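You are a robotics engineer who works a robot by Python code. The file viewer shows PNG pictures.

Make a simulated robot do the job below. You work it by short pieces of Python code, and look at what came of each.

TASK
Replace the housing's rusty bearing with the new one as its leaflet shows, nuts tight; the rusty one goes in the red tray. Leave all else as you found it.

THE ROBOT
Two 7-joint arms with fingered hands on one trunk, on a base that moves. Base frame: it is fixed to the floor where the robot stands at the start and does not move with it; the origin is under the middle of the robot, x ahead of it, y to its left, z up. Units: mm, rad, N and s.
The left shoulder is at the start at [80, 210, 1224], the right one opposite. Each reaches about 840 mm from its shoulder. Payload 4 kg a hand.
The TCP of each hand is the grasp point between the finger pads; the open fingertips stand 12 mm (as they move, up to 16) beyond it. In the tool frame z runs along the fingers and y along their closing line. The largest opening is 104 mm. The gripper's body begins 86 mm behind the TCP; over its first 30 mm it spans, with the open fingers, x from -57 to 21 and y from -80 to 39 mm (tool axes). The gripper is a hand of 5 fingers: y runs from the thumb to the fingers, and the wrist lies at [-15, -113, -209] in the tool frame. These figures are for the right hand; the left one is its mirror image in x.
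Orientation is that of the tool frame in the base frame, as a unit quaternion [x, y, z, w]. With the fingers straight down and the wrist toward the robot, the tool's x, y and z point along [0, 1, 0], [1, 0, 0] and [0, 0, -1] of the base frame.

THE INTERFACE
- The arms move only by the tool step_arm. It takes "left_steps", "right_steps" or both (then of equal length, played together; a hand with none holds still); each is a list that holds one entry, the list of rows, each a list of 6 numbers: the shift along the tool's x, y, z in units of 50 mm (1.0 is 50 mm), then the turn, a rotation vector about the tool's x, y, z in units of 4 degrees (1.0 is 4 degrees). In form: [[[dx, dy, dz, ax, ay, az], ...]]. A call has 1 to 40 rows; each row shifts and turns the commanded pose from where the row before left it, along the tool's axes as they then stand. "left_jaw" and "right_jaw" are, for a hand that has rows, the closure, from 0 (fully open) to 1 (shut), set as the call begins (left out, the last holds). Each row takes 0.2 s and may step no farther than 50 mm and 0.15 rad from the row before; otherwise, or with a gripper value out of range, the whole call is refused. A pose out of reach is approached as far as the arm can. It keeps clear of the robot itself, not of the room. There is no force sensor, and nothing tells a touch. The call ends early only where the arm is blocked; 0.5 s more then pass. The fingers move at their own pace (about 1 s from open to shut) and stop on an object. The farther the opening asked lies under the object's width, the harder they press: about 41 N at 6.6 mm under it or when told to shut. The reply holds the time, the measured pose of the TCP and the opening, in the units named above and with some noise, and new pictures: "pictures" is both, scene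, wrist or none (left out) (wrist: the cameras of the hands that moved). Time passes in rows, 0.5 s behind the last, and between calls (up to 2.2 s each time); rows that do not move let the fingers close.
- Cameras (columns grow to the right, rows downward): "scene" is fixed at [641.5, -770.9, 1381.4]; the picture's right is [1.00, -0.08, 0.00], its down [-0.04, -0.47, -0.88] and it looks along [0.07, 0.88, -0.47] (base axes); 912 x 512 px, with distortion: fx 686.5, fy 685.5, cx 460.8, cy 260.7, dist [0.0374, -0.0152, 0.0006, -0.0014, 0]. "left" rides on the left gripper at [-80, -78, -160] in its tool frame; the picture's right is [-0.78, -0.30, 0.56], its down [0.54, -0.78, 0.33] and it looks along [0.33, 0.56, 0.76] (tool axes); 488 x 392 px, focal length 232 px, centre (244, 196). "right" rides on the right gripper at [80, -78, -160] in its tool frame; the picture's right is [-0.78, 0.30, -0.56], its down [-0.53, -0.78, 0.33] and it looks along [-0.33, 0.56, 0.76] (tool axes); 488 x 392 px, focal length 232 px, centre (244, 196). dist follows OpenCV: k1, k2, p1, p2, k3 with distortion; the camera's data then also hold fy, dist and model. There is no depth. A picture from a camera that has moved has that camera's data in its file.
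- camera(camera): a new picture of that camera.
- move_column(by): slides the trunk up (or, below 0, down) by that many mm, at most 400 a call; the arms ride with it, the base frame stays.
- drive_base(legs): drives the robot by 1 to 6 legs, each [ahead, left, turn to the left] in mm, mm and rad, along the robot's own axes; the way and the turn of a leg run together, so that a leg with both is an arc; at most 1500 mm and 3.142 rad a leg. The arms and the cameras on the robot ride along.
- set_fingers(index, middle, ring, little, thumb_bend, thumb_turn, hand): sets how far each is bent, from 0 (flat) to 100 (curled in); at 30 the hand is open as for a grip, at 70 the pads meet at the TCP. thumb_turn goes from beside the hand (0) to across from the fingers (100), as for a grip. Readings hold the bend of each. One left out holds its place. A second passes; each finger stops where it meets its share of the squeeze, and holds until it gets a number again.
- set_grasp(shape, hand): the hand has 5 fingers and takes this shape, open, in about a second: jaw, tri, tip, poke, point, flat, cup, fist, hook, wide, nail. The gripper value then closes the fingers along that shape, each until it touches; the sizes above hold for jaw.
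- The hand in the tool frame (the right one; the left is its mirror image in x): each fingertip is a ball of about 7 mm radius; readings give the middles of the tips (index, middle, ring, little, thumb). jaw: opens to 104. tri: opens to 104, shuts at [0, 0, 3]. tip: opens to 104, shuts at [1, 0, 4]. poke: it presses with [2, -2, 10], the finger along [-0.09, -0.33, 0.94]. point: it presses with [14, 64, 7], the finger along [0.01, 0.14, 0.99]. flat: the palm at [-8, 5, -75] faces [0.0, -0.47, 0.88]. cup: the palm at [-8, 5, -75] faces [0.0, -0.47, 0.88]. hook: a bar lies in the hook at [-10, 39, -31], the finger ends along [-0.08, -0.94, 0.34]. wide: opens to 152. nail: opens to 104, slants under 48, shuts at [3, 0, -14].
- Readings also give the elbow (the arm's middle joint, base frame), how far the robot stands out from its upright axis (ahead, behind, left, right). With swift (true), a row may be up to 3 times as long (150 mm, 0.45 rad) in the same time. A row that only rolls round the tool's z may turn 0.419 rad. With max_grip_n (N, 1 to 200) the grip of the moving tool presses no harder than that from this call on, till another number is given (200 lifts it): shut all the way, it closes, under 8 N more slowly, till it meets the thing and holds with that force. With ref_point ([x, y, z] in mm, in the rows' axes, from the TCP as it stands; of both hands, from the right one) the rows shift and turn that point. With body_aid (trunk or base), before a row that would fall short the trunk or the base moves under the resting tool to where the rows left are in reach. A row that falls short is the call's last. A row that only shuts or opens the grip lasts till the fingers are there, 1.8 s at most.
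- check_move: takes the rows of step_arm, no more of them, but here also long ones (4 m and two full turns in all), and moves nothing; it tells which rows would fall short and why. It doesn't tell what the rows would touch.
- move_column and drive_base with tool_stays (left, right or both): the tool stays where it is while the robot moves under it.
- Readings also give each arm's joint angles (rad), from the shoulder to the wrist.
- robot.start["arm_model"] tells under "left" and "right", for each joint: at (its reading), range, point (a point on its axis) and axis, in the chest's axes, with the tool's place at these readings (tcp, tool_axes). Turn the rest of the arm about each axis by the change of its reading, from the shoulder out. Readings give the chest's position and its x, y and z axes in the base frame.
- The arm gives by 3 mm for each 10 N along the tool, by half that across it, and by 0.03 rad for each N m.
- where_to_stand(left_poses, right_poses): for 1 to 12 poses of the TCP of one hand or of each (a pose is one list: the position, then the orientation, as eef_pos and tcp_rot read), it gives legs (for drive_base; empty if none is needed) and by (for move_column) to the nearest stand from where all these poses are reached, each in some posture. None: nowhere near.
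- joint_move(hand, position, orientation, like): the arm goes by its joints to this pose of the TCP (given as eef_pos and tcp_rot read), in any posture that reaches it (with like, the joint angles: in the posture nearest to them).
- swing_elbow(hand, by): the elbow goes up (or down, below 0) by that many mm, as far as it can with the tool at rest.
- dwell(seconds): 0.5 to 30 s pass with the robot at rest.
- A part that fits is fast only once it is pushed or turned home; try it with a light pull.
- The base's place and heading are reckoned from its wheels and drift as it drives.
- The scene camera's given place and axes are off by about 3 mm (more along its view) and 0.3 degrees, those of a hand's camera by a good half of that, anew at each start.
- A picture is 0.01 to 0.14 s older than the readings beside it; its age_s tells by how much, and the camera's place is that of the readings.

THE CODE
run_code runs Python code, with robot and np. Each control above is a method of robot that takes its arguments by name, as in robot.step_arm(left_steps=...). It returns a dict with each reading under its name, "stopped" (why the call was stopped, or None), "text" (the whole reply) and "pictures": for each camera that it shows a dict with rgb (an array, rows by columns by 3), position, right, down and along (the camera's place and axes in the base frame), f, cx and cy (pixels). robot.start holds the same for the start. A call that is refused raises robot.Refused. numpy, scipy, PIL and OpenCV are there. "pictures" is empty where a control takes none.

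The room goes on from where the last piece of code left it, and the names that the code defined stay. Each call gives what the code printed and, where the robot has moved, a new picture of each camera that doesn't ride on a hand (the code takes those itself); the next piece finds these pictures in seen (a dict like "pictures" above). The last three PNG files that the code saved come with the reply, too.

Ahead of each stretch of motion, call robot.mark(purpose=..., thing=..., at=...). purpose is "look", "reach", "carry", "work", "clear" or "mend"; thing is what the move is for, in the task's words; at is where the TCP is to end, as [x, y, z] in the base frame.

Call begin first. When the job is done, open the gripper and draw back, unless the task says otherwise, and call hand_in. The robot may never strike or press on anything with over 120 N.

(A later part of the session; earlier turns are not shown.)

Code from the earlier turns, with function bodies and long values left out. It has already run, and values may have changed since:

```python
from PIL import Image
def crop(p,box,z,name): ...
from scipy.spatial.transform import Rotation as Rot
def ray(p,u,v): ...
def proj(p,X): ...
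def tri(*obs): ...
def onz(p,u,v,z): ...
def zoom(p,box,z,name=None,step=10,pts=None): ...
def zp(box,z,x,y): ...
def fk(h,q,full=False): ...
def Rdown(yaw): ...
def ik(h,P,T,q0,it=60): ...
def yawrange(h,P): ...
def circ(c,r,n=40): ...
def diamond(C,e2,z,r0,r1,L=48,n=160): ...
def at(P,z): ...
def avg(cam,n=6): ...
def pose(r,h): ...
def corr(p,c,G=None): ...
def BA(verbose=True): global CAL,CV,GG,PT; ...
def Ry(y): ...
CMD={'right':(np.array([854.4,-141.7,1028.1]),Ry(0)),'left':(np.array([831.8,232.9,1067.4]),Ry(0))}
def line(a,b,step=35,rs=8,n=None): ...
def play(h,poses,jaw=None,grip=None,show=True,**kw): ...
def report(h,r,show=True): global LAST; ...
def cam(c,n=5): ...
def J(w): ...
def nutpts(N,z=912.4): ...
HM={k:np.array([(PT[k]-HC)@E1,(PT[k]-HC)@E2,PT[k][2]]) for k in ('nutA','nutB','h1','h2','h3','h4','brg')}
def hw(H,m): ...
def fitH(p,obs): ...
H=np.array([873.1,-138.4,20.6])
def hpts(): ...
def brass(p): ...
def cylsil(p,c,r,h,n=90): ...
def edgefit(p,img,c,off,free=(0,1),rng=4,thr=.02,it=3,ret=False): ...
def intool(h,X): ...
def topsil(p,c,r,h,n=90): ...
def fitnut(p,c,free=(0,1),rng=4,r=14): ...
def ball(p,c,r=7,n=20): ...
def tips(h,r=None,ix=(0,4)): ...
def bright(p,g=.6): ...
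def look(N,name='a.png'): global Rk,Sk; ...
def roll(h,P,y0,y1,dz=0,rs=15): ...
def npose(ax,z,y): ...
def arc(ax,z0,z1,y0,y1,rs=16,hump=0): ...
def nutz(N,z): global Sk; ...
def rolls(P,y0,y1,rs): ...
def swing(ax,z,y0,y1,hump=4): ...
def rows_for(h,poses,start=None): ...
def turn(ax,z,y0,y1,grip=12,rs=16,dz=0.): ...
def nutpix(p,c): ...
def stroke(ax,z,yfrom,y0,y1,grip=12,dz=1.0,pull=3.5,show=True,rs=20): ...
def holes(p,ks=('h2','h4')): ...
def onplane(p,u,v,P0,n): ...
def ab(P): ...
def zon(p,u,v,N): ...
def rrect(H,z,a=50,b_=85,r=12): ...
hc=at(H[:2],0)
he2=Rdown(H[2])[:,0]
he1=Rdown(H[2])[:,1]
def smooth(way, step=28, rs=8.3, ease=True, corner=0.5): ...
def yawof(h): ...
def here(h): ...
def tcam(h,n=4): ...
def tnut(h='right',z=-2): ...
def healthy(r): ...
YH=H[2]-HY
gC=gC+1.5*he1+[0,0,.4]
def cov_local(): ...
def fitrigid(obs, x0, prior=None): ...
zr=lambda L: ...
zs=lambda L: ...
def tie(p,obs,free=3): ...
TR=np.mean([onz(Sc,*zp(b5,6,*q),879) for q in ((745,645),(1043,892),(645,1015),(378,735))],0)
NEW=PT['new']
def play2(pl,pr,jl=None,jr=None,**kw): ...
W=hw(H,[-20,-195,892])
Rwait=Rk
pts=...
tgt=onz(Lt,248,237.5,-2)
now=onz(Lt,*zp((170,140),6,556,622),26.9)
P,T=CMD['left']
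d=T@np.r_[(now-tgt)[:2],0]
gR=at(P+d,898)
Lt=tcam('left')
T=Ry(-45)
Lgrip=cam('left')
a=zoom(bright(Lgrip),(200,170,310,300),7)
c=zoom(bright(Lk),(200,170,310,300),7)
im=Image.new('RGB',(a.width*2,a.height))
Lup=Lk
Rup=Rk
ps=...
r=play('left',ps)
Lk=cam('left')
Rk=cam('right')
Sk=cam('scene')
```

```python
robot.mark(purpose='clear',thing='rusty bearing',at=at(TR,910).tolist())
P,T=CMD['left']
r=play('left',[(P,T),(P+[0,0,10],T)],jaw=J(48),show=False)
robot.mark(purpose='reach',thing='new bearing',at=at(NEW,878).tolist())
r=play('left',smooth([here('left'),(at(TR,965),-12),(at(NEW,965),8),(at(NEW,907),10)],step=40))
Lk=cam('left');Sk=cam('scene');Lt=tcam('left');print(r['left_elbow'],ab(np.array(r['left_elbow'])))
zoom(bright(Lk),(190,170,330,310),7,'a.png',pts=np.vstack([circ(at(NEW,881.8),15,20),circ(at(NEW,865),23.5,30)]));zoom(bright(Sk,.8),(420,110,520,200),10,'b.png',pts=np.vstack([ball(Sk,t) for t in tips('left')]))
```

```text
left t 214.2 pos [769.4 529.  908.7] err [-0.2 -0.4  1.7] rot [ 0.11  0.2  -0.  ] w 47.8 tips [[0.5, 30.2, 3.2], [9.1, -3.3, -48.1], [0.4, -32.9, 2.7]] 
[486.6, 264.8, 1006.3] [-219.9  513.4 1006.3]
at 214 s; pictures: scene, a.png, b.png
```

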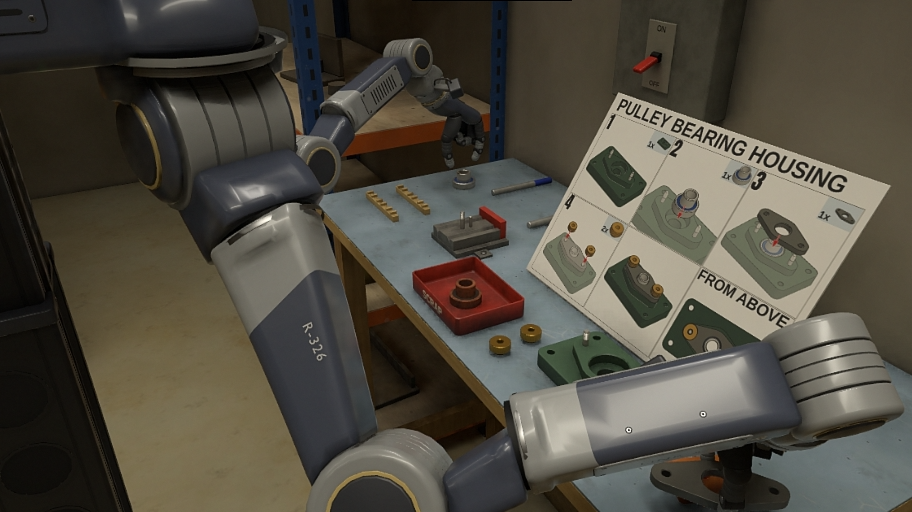

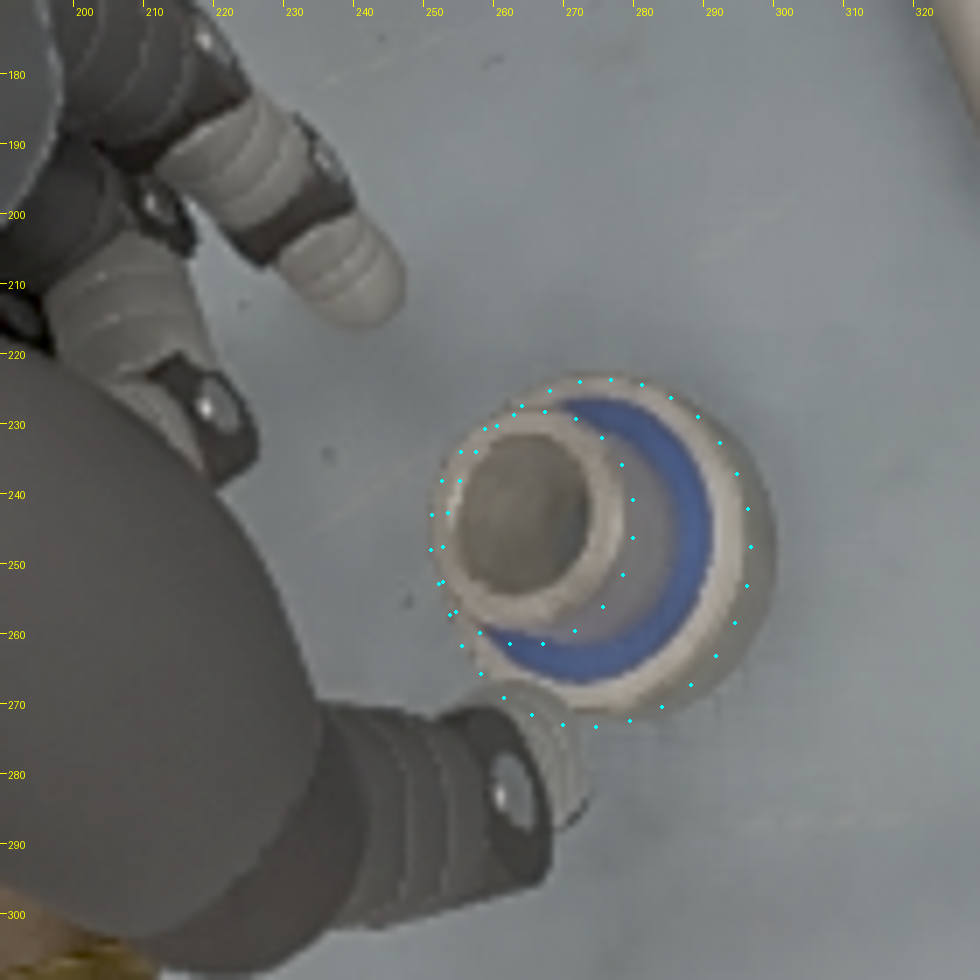

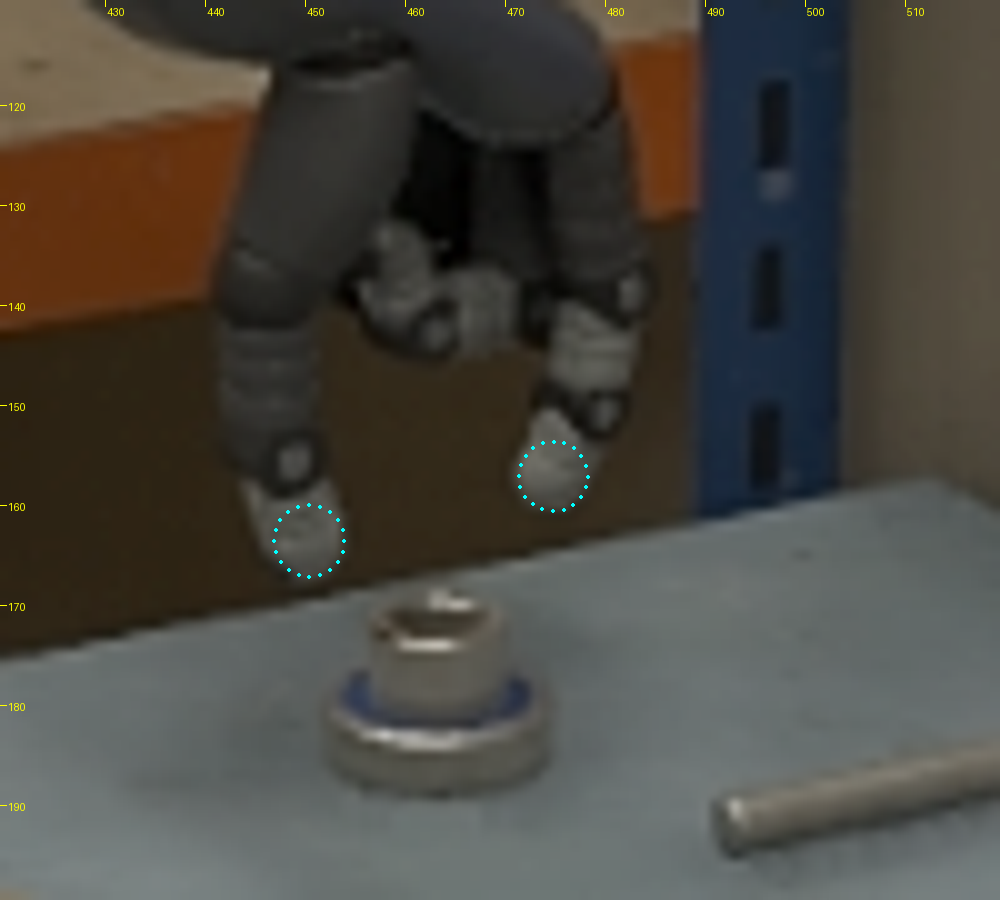

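```python
now=onz(Lt,*zp((190,170),7,524,517),26.9);P,T=CMD['left'];d=T@np.r_[(now-tgt)[:2],0];print(now,d)
gN=at(P+d,876.7)
r=play('left',smooth([here('left'),(at(gN,897),10),(gN,10)],step=12))
Lk=cam('left');zoom(bright(Lk),(190,170,320,300),8,'a.png')
```

```text
[ 0.4  2.2 26.9] [0.4274999  0.99360145 0.        ]
left t 215.4 pos [769.7 530.1 878.3] err [-0.3 -0.3  1.6] rot [ 0.05  0.1  -0.  ] w 47.8 tips [[0.5, 30.2, 3.2], [9.1, -3.3, -48.1], [0.4, -32.9, 2.7]]
at 215 s; pictures: scene, a.png
```

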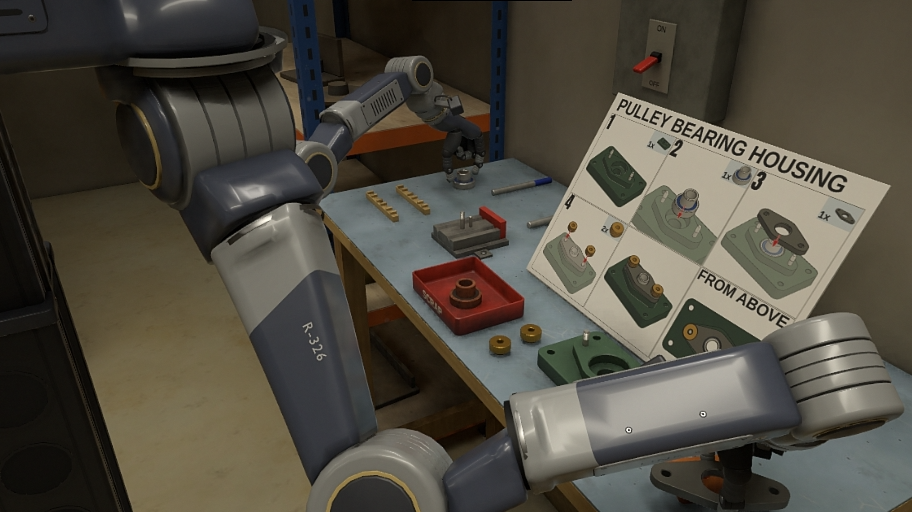

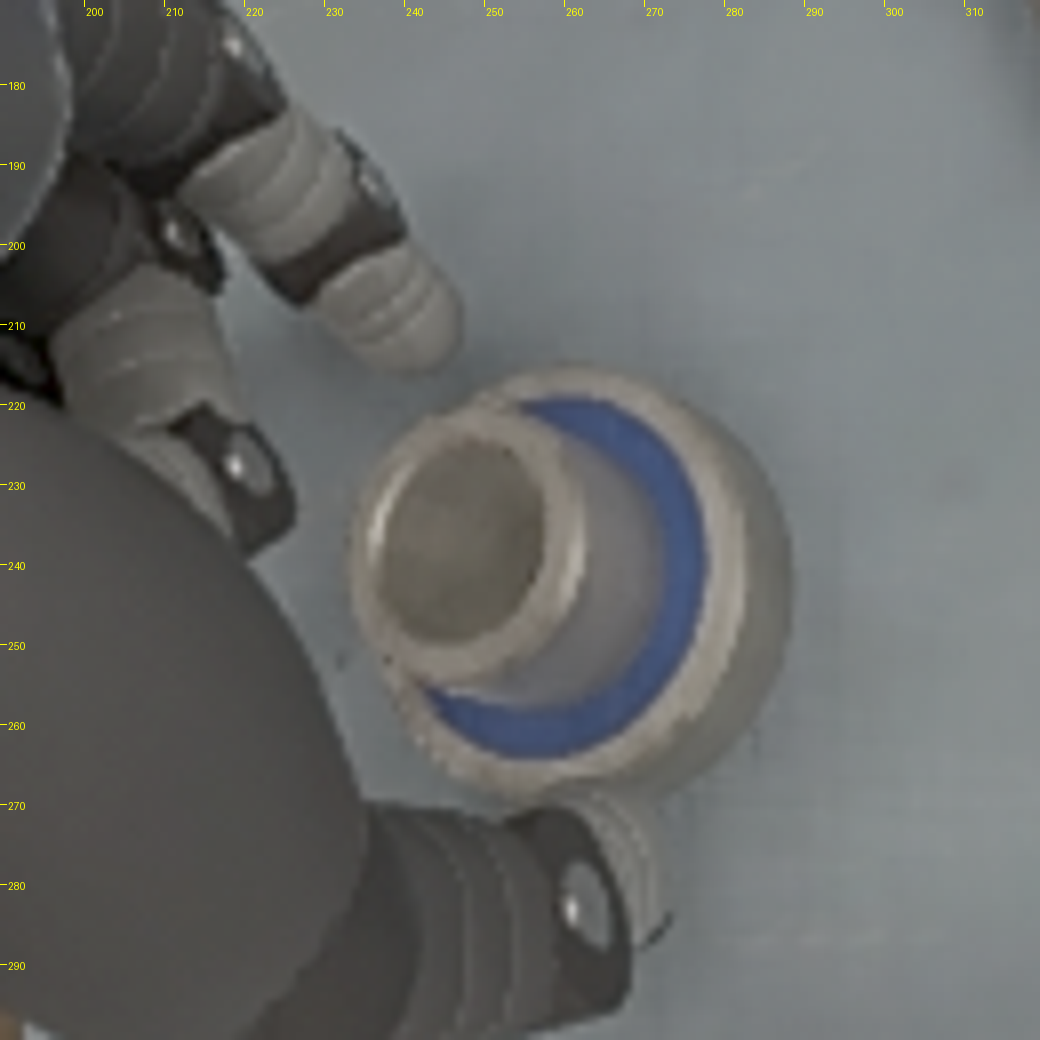

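```python
T=Ry(10)
robot.mark(purpose='carry',thing='new bearing',at=at(hc,899).tolist())
r=play('left',[(gN,T),(gN+[0,0,4],T),(gN+[0,0,14],T)],jaw=1,grip=15)
Lk=cam('left',2);zoom(bright(Lk),(190,170,320,300),5,'c.png')
t=r['left_fingertips'];assert 33<t[0][1]-t[4][1]<42 and abs(t[0][0])<5
r=play('left',smooth([here('left'),(at(gN,970),6),(hw(H,[0,340,975]),-22),(at(gR,965),-45),(at(gR,916),-45)],step=36))
Lk=cam('left');Rk=cam('right')
a=zoom(bright(Lup),(200,160,320,300),7);c=zoom(bright(Lk),(200,160,320,300),7);im=Image.new('RGB',(a.width*2,a.height));im.paste(a,(0,0));im.paste(c,(a.width,0));im.save('a.png')
zoom(bright(Rk),(160,0,260,110),10,'b.png',pts=circ(at(hc,886),23.5,30))
```

```text
left t 217.7 pos [767.7 528.7 891. ] err [-2.3 -1.7  0.3] rot [ 0.11  0.2  -0.  ] w 23.5 tips [[0.2, 18.4, 4.2], [8.4, -2.5, -56.7], [-0.7, -20.7, 2.8]] 
left t 223.5 pos [ 874.3 -137.1  916.5] err [-1.7 -0.3  0.5] rot [0.06 0.32 0.05] w 22.1 tips [[0.0, 16.8, 3.6], [7.6, -3.1, -59.4], [-0.3, -19.9, 3.5]]
at 224 s; pictures: scene, c.png, a.png, b.png
```

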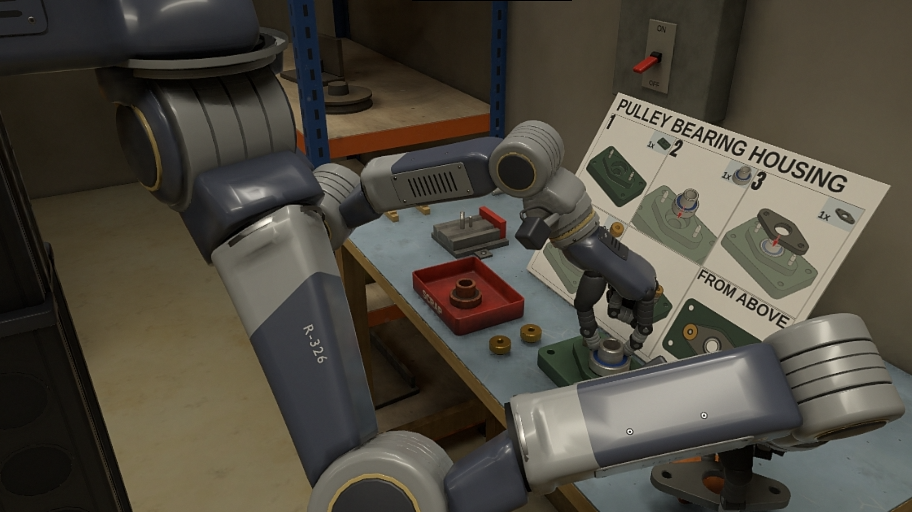

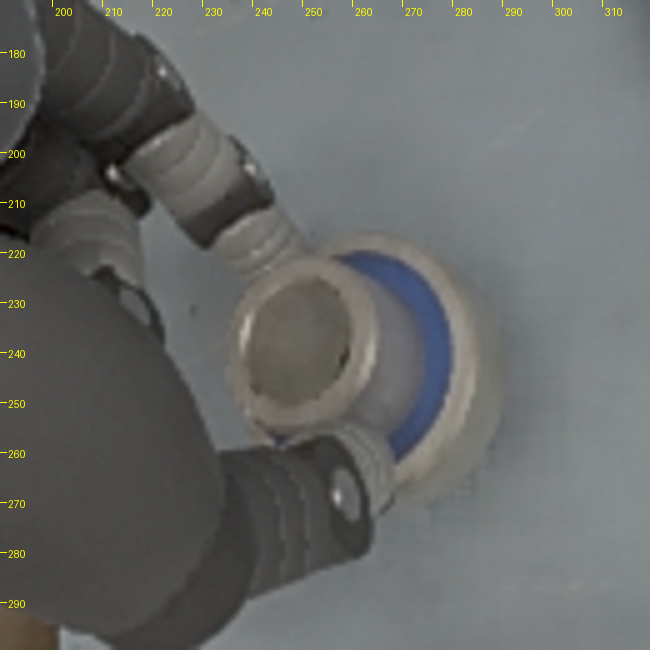

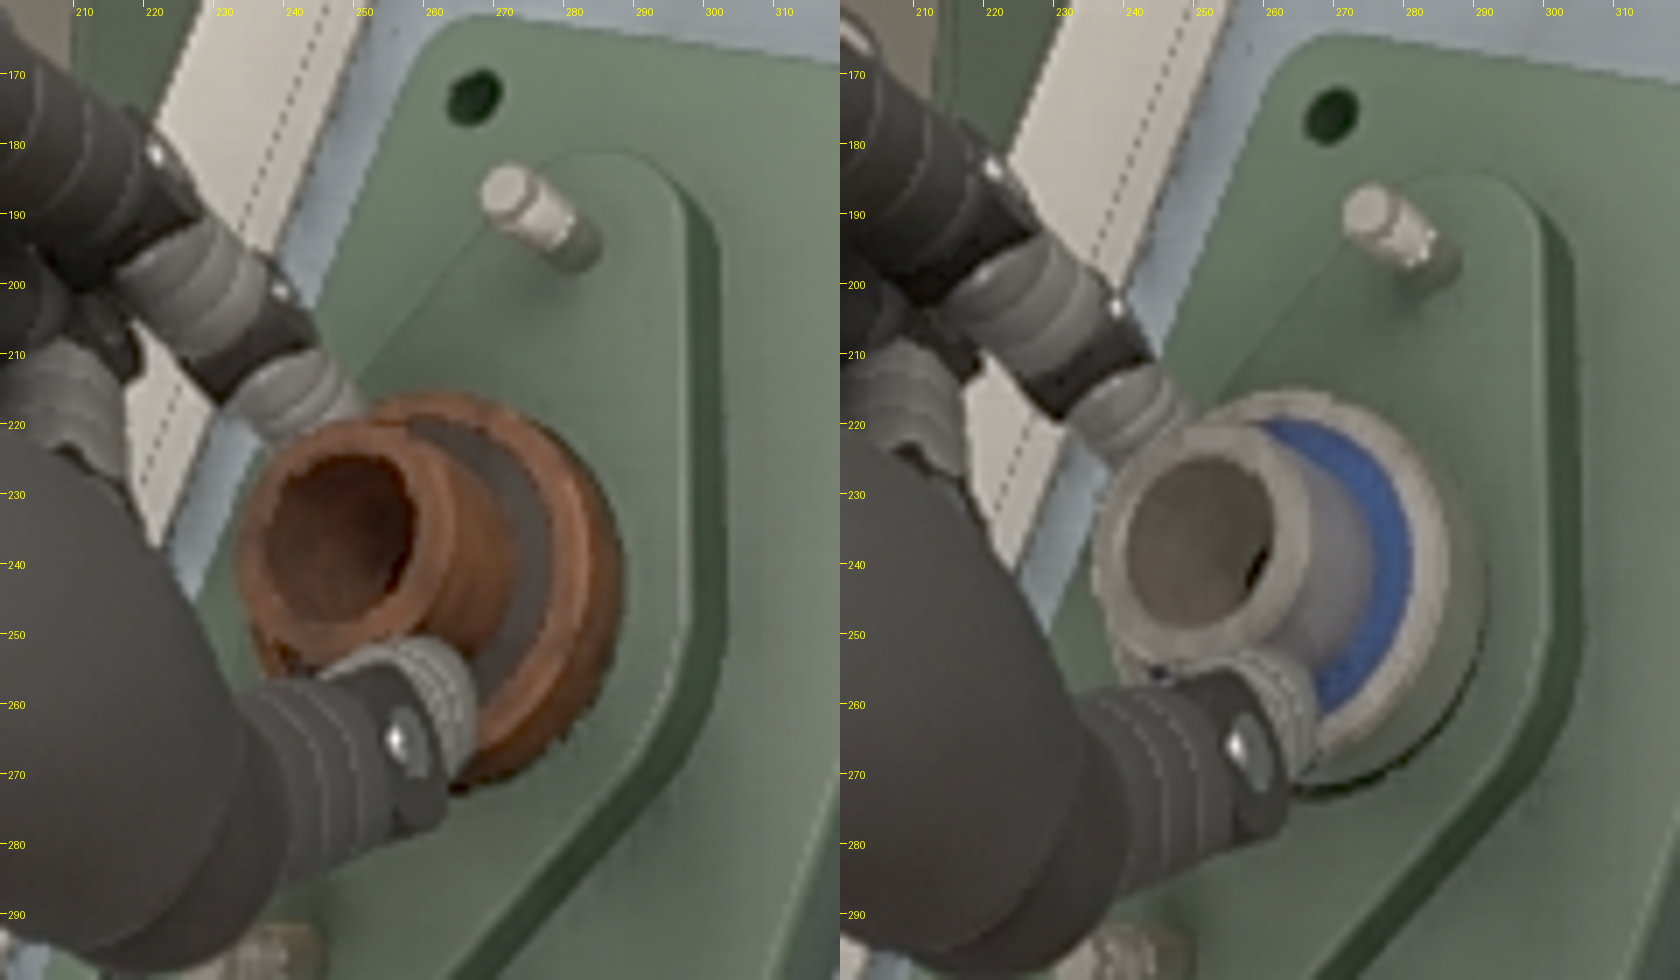

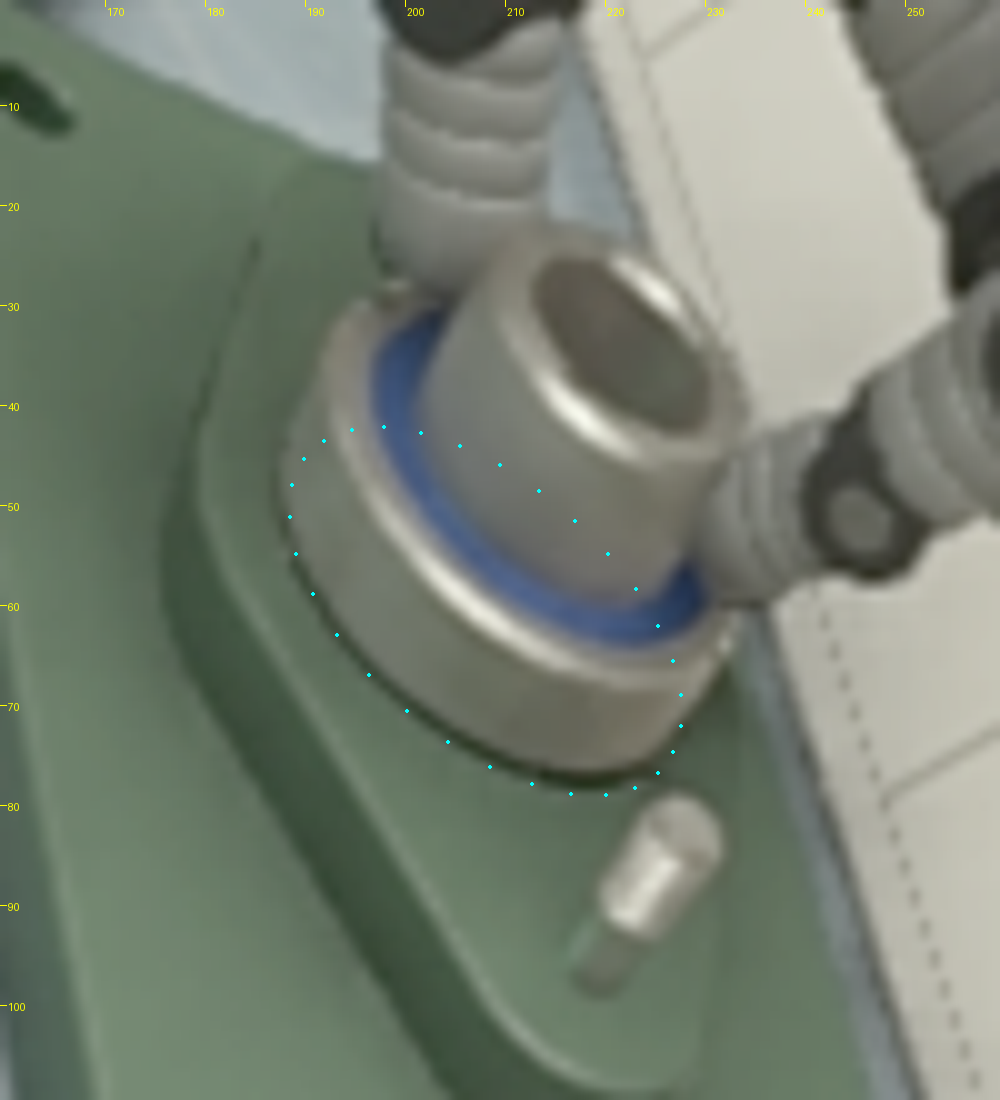

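```python
def blob(p,X,w=8):
    gimg=p['rgb'].astype(float)[...,1];u,v=proj(p,X)[0]
    for _ in range(2):
        u0,v0=int(round(u)),int(round(v));ya,xa=max(0,v0-w),max(0,u0-w);a=gimg[ya:v0+w+1,xa:u0+w+1];bg=np.percentile(a,70);lo=a.min()
        m=np.clip((bg*.55+lo*.45-a)/(.2*(bg-lo))+.5,0,1);yy,xx=np.mgrid[ya:ya+a.shape[0],xa:xa+a.shape[1]];u,v=(m*xx).sum()/m.sum(),(m*yy).sum()/m.sum()
    return np.array([u,v])
def tieh(p,ks,extra=[],w=8): return tie(p,[(hw(H,HM[k]),blob(p,hw(H,HM[k]),w)) for k in ks]+extra)
def fitbrg(Lp,Rp,lc,lseal,rc,rseal,z0):
    Lq=tieh(Lp,('h2','h4','h1'),w=9);Rq=tieh(Rp,('h1','h2','h4'))
    SE=circ([0,0,-16.5],19.6,400);c=np.zeros((1,3))
    x,rms,tf=fitrigid([(Lq,c,[lc]),(Lq,SE,lseal),(Rq,c,[rc]),(Rq,SE,rseal)],np.r_[at(hc,z0),0,0,0])
    print('top',ab(x[:3]),'bottom',ab(tf(x,np.array([[0,0,-30.]]))[0]),'tilt',x[3:5].round(1),'rms',round(rms,2));return x,tf,Lq,Rq
zl=lambda L,o=0:[np.array(zp((200,160),7,q[0]-o,q[1])) for q in L]
x,tf,Lq,Rq=fitbrg(Lk,Rk,zl([(1199,541)],840)[0],zl([(1290,418),(1360,452),(1412,555),(1385,660),(1330,710)],840),zp((160,0),10,622,342),[zp((160,0),10,*q) for q in ((420,318),(370,385),(420,500),(520,610),(630,650),(690,625))],920)
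x0,tf0,_,_=fitbrg(Lup,Rup,zl([(340,538)])[0],zl([(430,418),(500,455),(553,555),(525,660),(480,705)]),zp((140,0),7,572,277),[zp((140,0),7,*q) for q in ((415,262),(399,300),(430,375),(500,450),(575,481),(615,468))],913)
```

```text
tie [-1.4 -1.  -0.2] 0.1
tie [ 1.1 -0.6 -0.6] 0.1
top [ -2.5  -2.5 919.3] bottom [ -0.6  -0.9 889.4] tilt [ 3.2 -3.6] rms 0.41
tie [-0.3 -1.9 -0.6] 0.1
tie [ 1.  -0.6 -0.5] 0.1
top [ -0.2  -1.5 913.9] bottom [  0.7   0.2 884. ] tilt [ 3.4 -1.6] rms 0.53
at 224 s; pictures: none, as the robot has not moved
```

```python
robot.mark(purpose='work',thing='new bearing',at=at(hc,899).tolist())
P,T=CMD['left'];w=np.radians(-1.8*he1+2.2*he2);Rc=Rot.from_rotvec(w).as_matrix();piv=P+[0,0,-26.5]
P1=piv+Rc@(P-piv)+1.0*he1+.9*he2;T1=Rc@T
r=play('left',[(P1,T1)]+[(P1-[0,0,z],T1) for z in (1.5,3.5,6,9)])
Lk=cam('left');Rk=cam('right')
a=zoom(bright(Lup),(200,160,320,300),7);c=zoom(bright(Lk),(200,160,320,300),7);im=Image.new('RGB',(a.width*2,a.height));im.paste(a,(0,0));im.paste(c,(a.width,0));im.save('a.png')
zoom(bright(Rk),(160,0,260,110),10,'b.png',pts=circ(at(hc,886),23.5,30))
```

```text
left t 224.8 pos [ 875.8 -134.2  907.1] err [-1.5  0.2  0.1] rot [ 0.16  0.34 -0.06] w 22.1 tips [[0.0, 16.8, 3.6], [7.6, -3.1, -59.4], [-0.3, -19.9, 3.5]]
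at 225 s; pictures: scene, a.png, b.png
```

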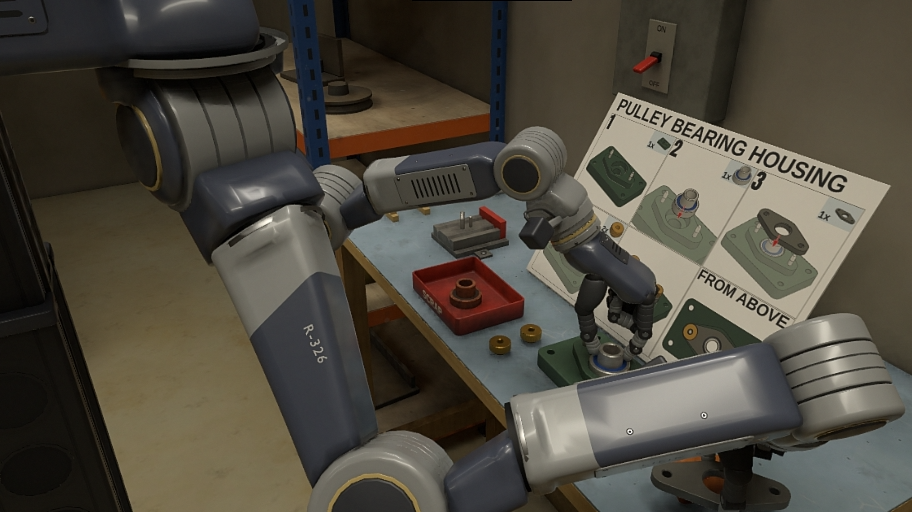

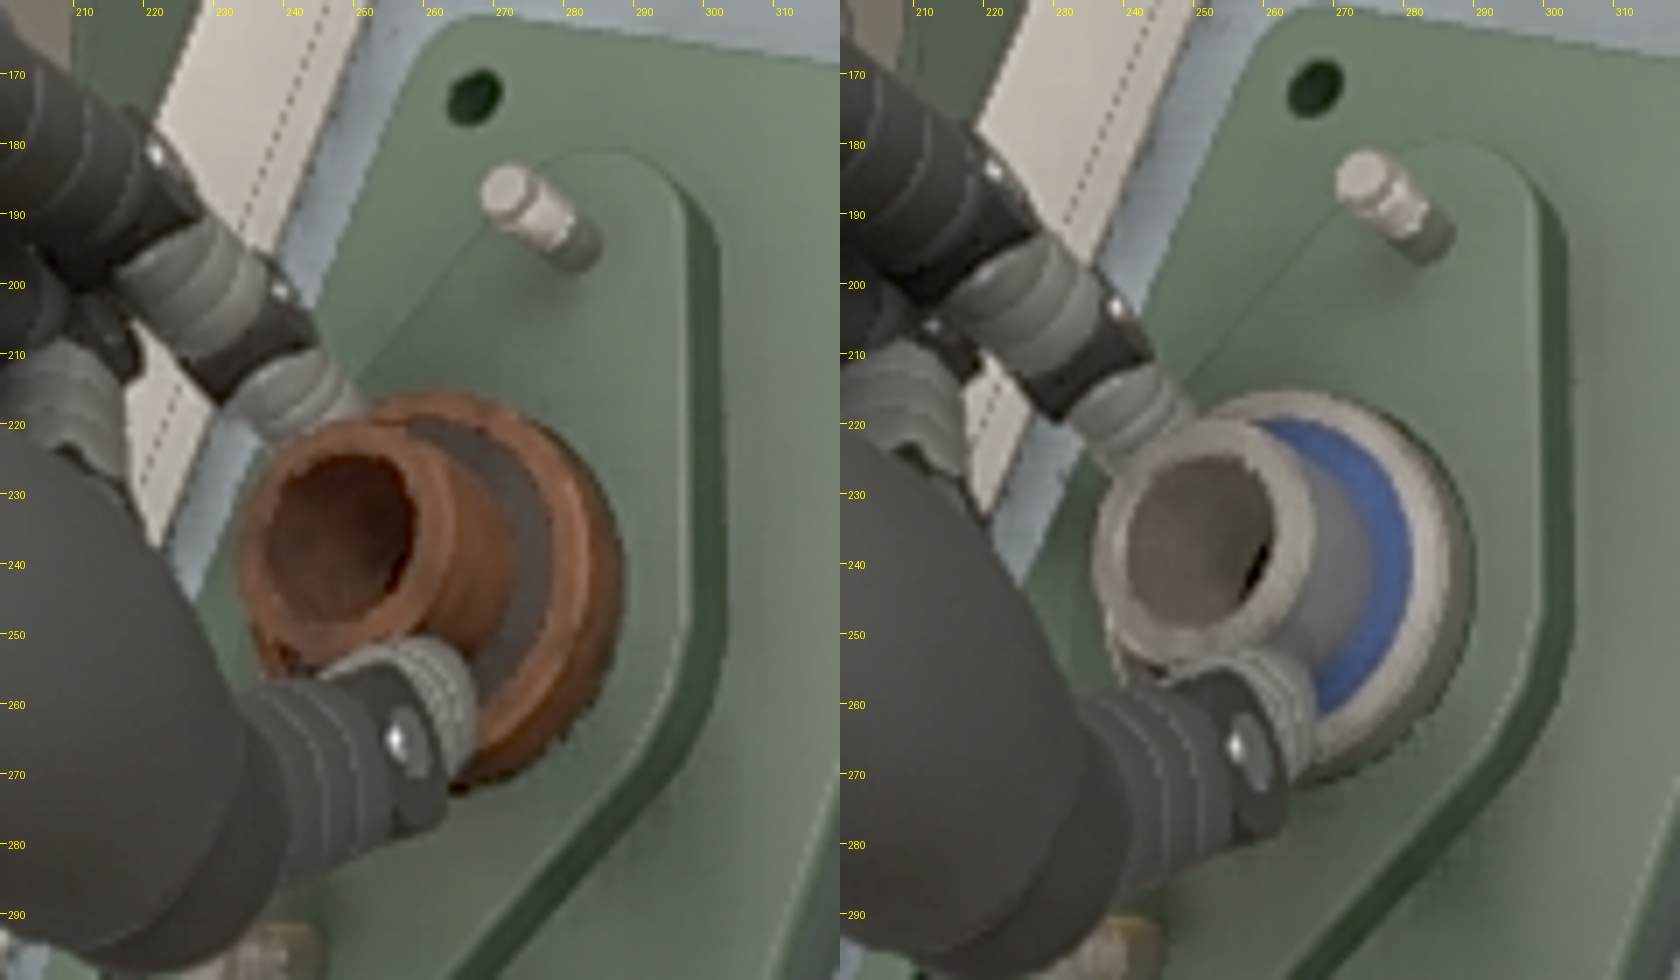

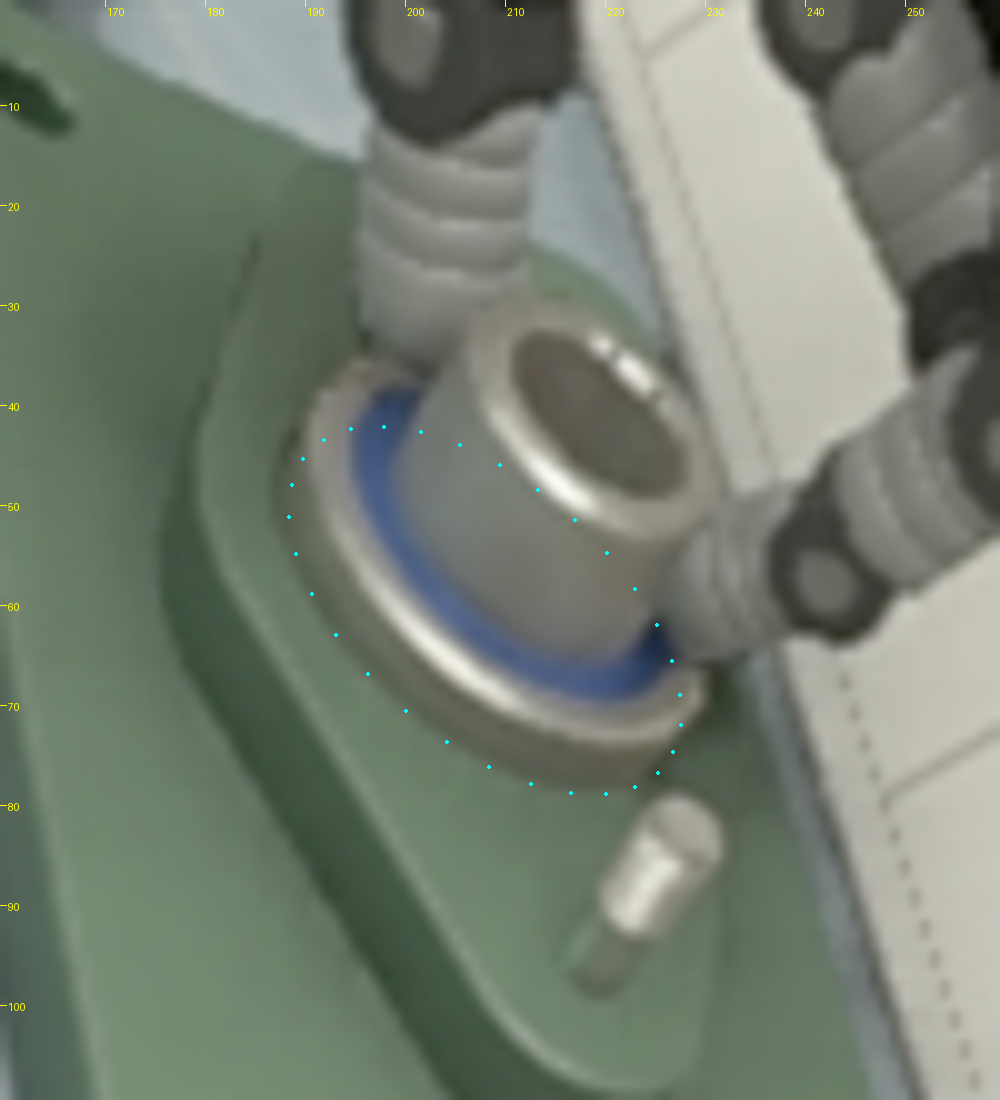

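```python
r=play('left',[(P1-[0,0,z],T1) for z in (12,15,17.5,19.5)])
Lk=cam('left');Rk=cam('right')
a=zoom(bright(Lgrip),(200,160,320,300),7);c=zoom(bright(Lk),(200,160,320,300),7);im=Image.new('RGB',(a.width*2,a.height));im.paste(a,(0,0));im.paste(c,(a.width,0));im.save('a.png')
a=zoom(bright(Rwait),(170,10,250,100),10,pts=circ(at(hc,886),23.5,30));c=zoom(bright(Rk),(170,10,250,100),10,pts=circ(at(hc,886),23.5,30));im=Image.new('RGB',(a.width*2,a.height));im.paste(a,(0,0));im.paste(c,(a.width,0));im.save('b.png')
```

```text
left t 225.8 pos [ 876.2 -133.9  899.7] err [-1.1  0.5  3.2] rot [ 0.   -0.04 -0.05] w 22.6 tips [[0.0, 16.8, 3.6], [7.6, -3.1, -59.4], [-0.3, -19.9, 3.5]]
at 226 s; pictures: scene, a.png, b.png
```

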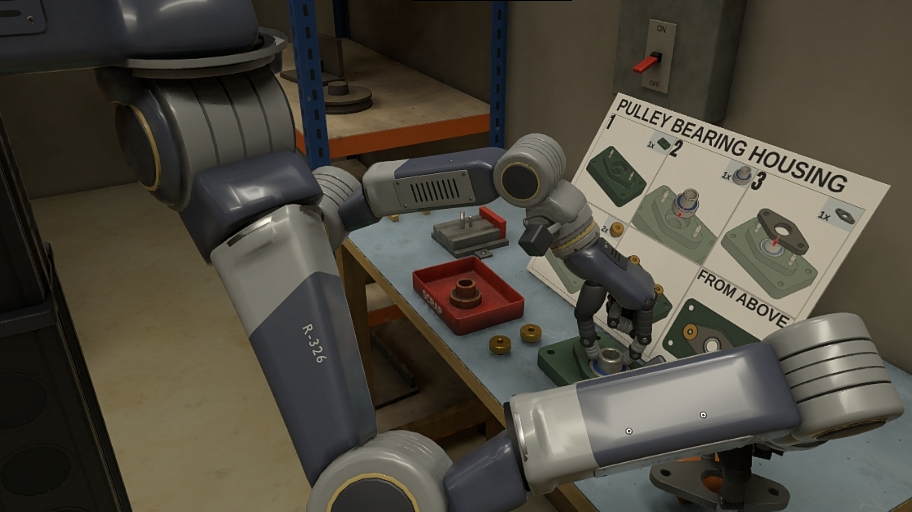

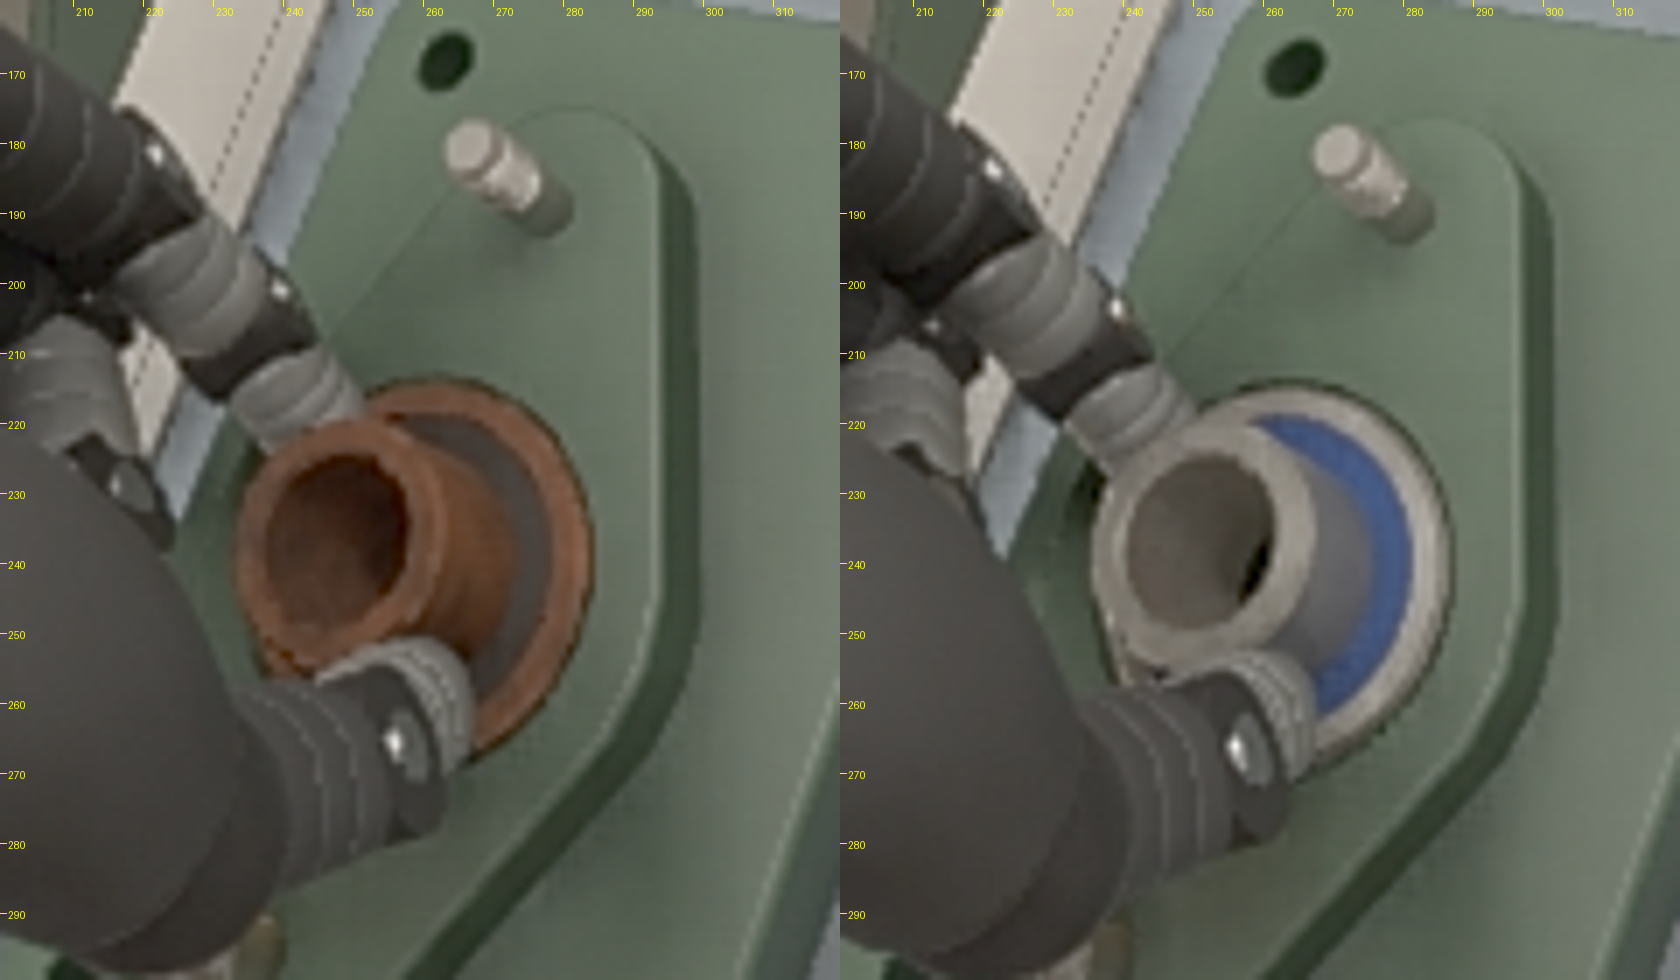

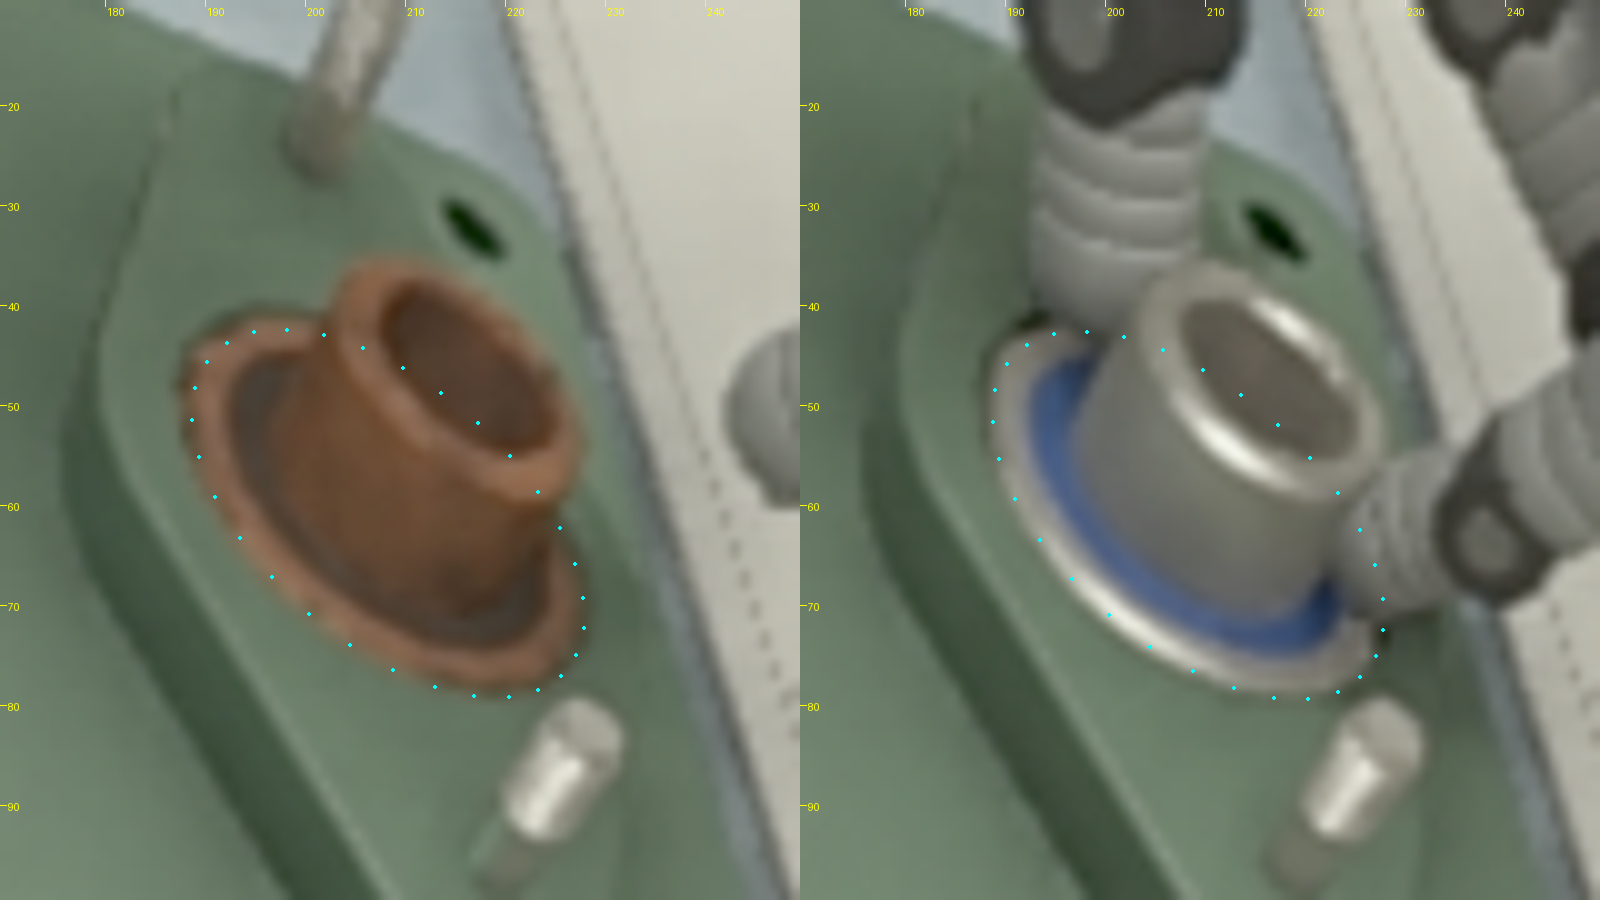

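```python
robot.mark(purpose='clear',thing='new bearing',at=hw(H,[-20,380,1010]).tolist())
P,T=CMD['left']
r=play('left',[(P,T),(at(gR,908),Ry(-45)),(at(gR,928),Ry(-45))],jaw=J(48),show=False)
robot.mark(purpose='carry',thing='cover',at=at(hc,897).tolist())
pl=smooth([here('left'),(at(gR,970),-43),(hw(H,[-20,380,1010]),-10)],step=42)
pr=[CMD['right']]*2+smooth([here('right'),(at(W,942),46),(at(gC,945),YH),(at(gC,921),YH)],step=26)
print(len(pl),len(pr))
r=play2(pl,pr)
Rk=cam('right');Sk=cam('scene')
zoom(bright(Rk),(140,160,320,320),7,'a.png');zoom(bright(Sk,.8),(550,280,680,420),9,'b.png')
```

```text
11 13
left t 231.3 pos [ 720.5  209.9 1011.7] err [-0.2 -0.4  1.7] rot [-0.11  0.23 -0.21] w 50.1 tips [[0.6, 32.9, 4.4], [8.8, -3.1, -48.1], [0.1, -32.4, 2.6]] 
right t 231.3 pos [ 873.7 -138.   921.9] err [0.2 0.4 0.9] rot [0.2  0.28 0.18] w 46.7 tips [[8.4, 31.4, 4.2], [-9.4, 30.0, 4.0], [-1.1, -34.5, 3.2]]
at 231 s; pictures: scene, a.png, b.png
```

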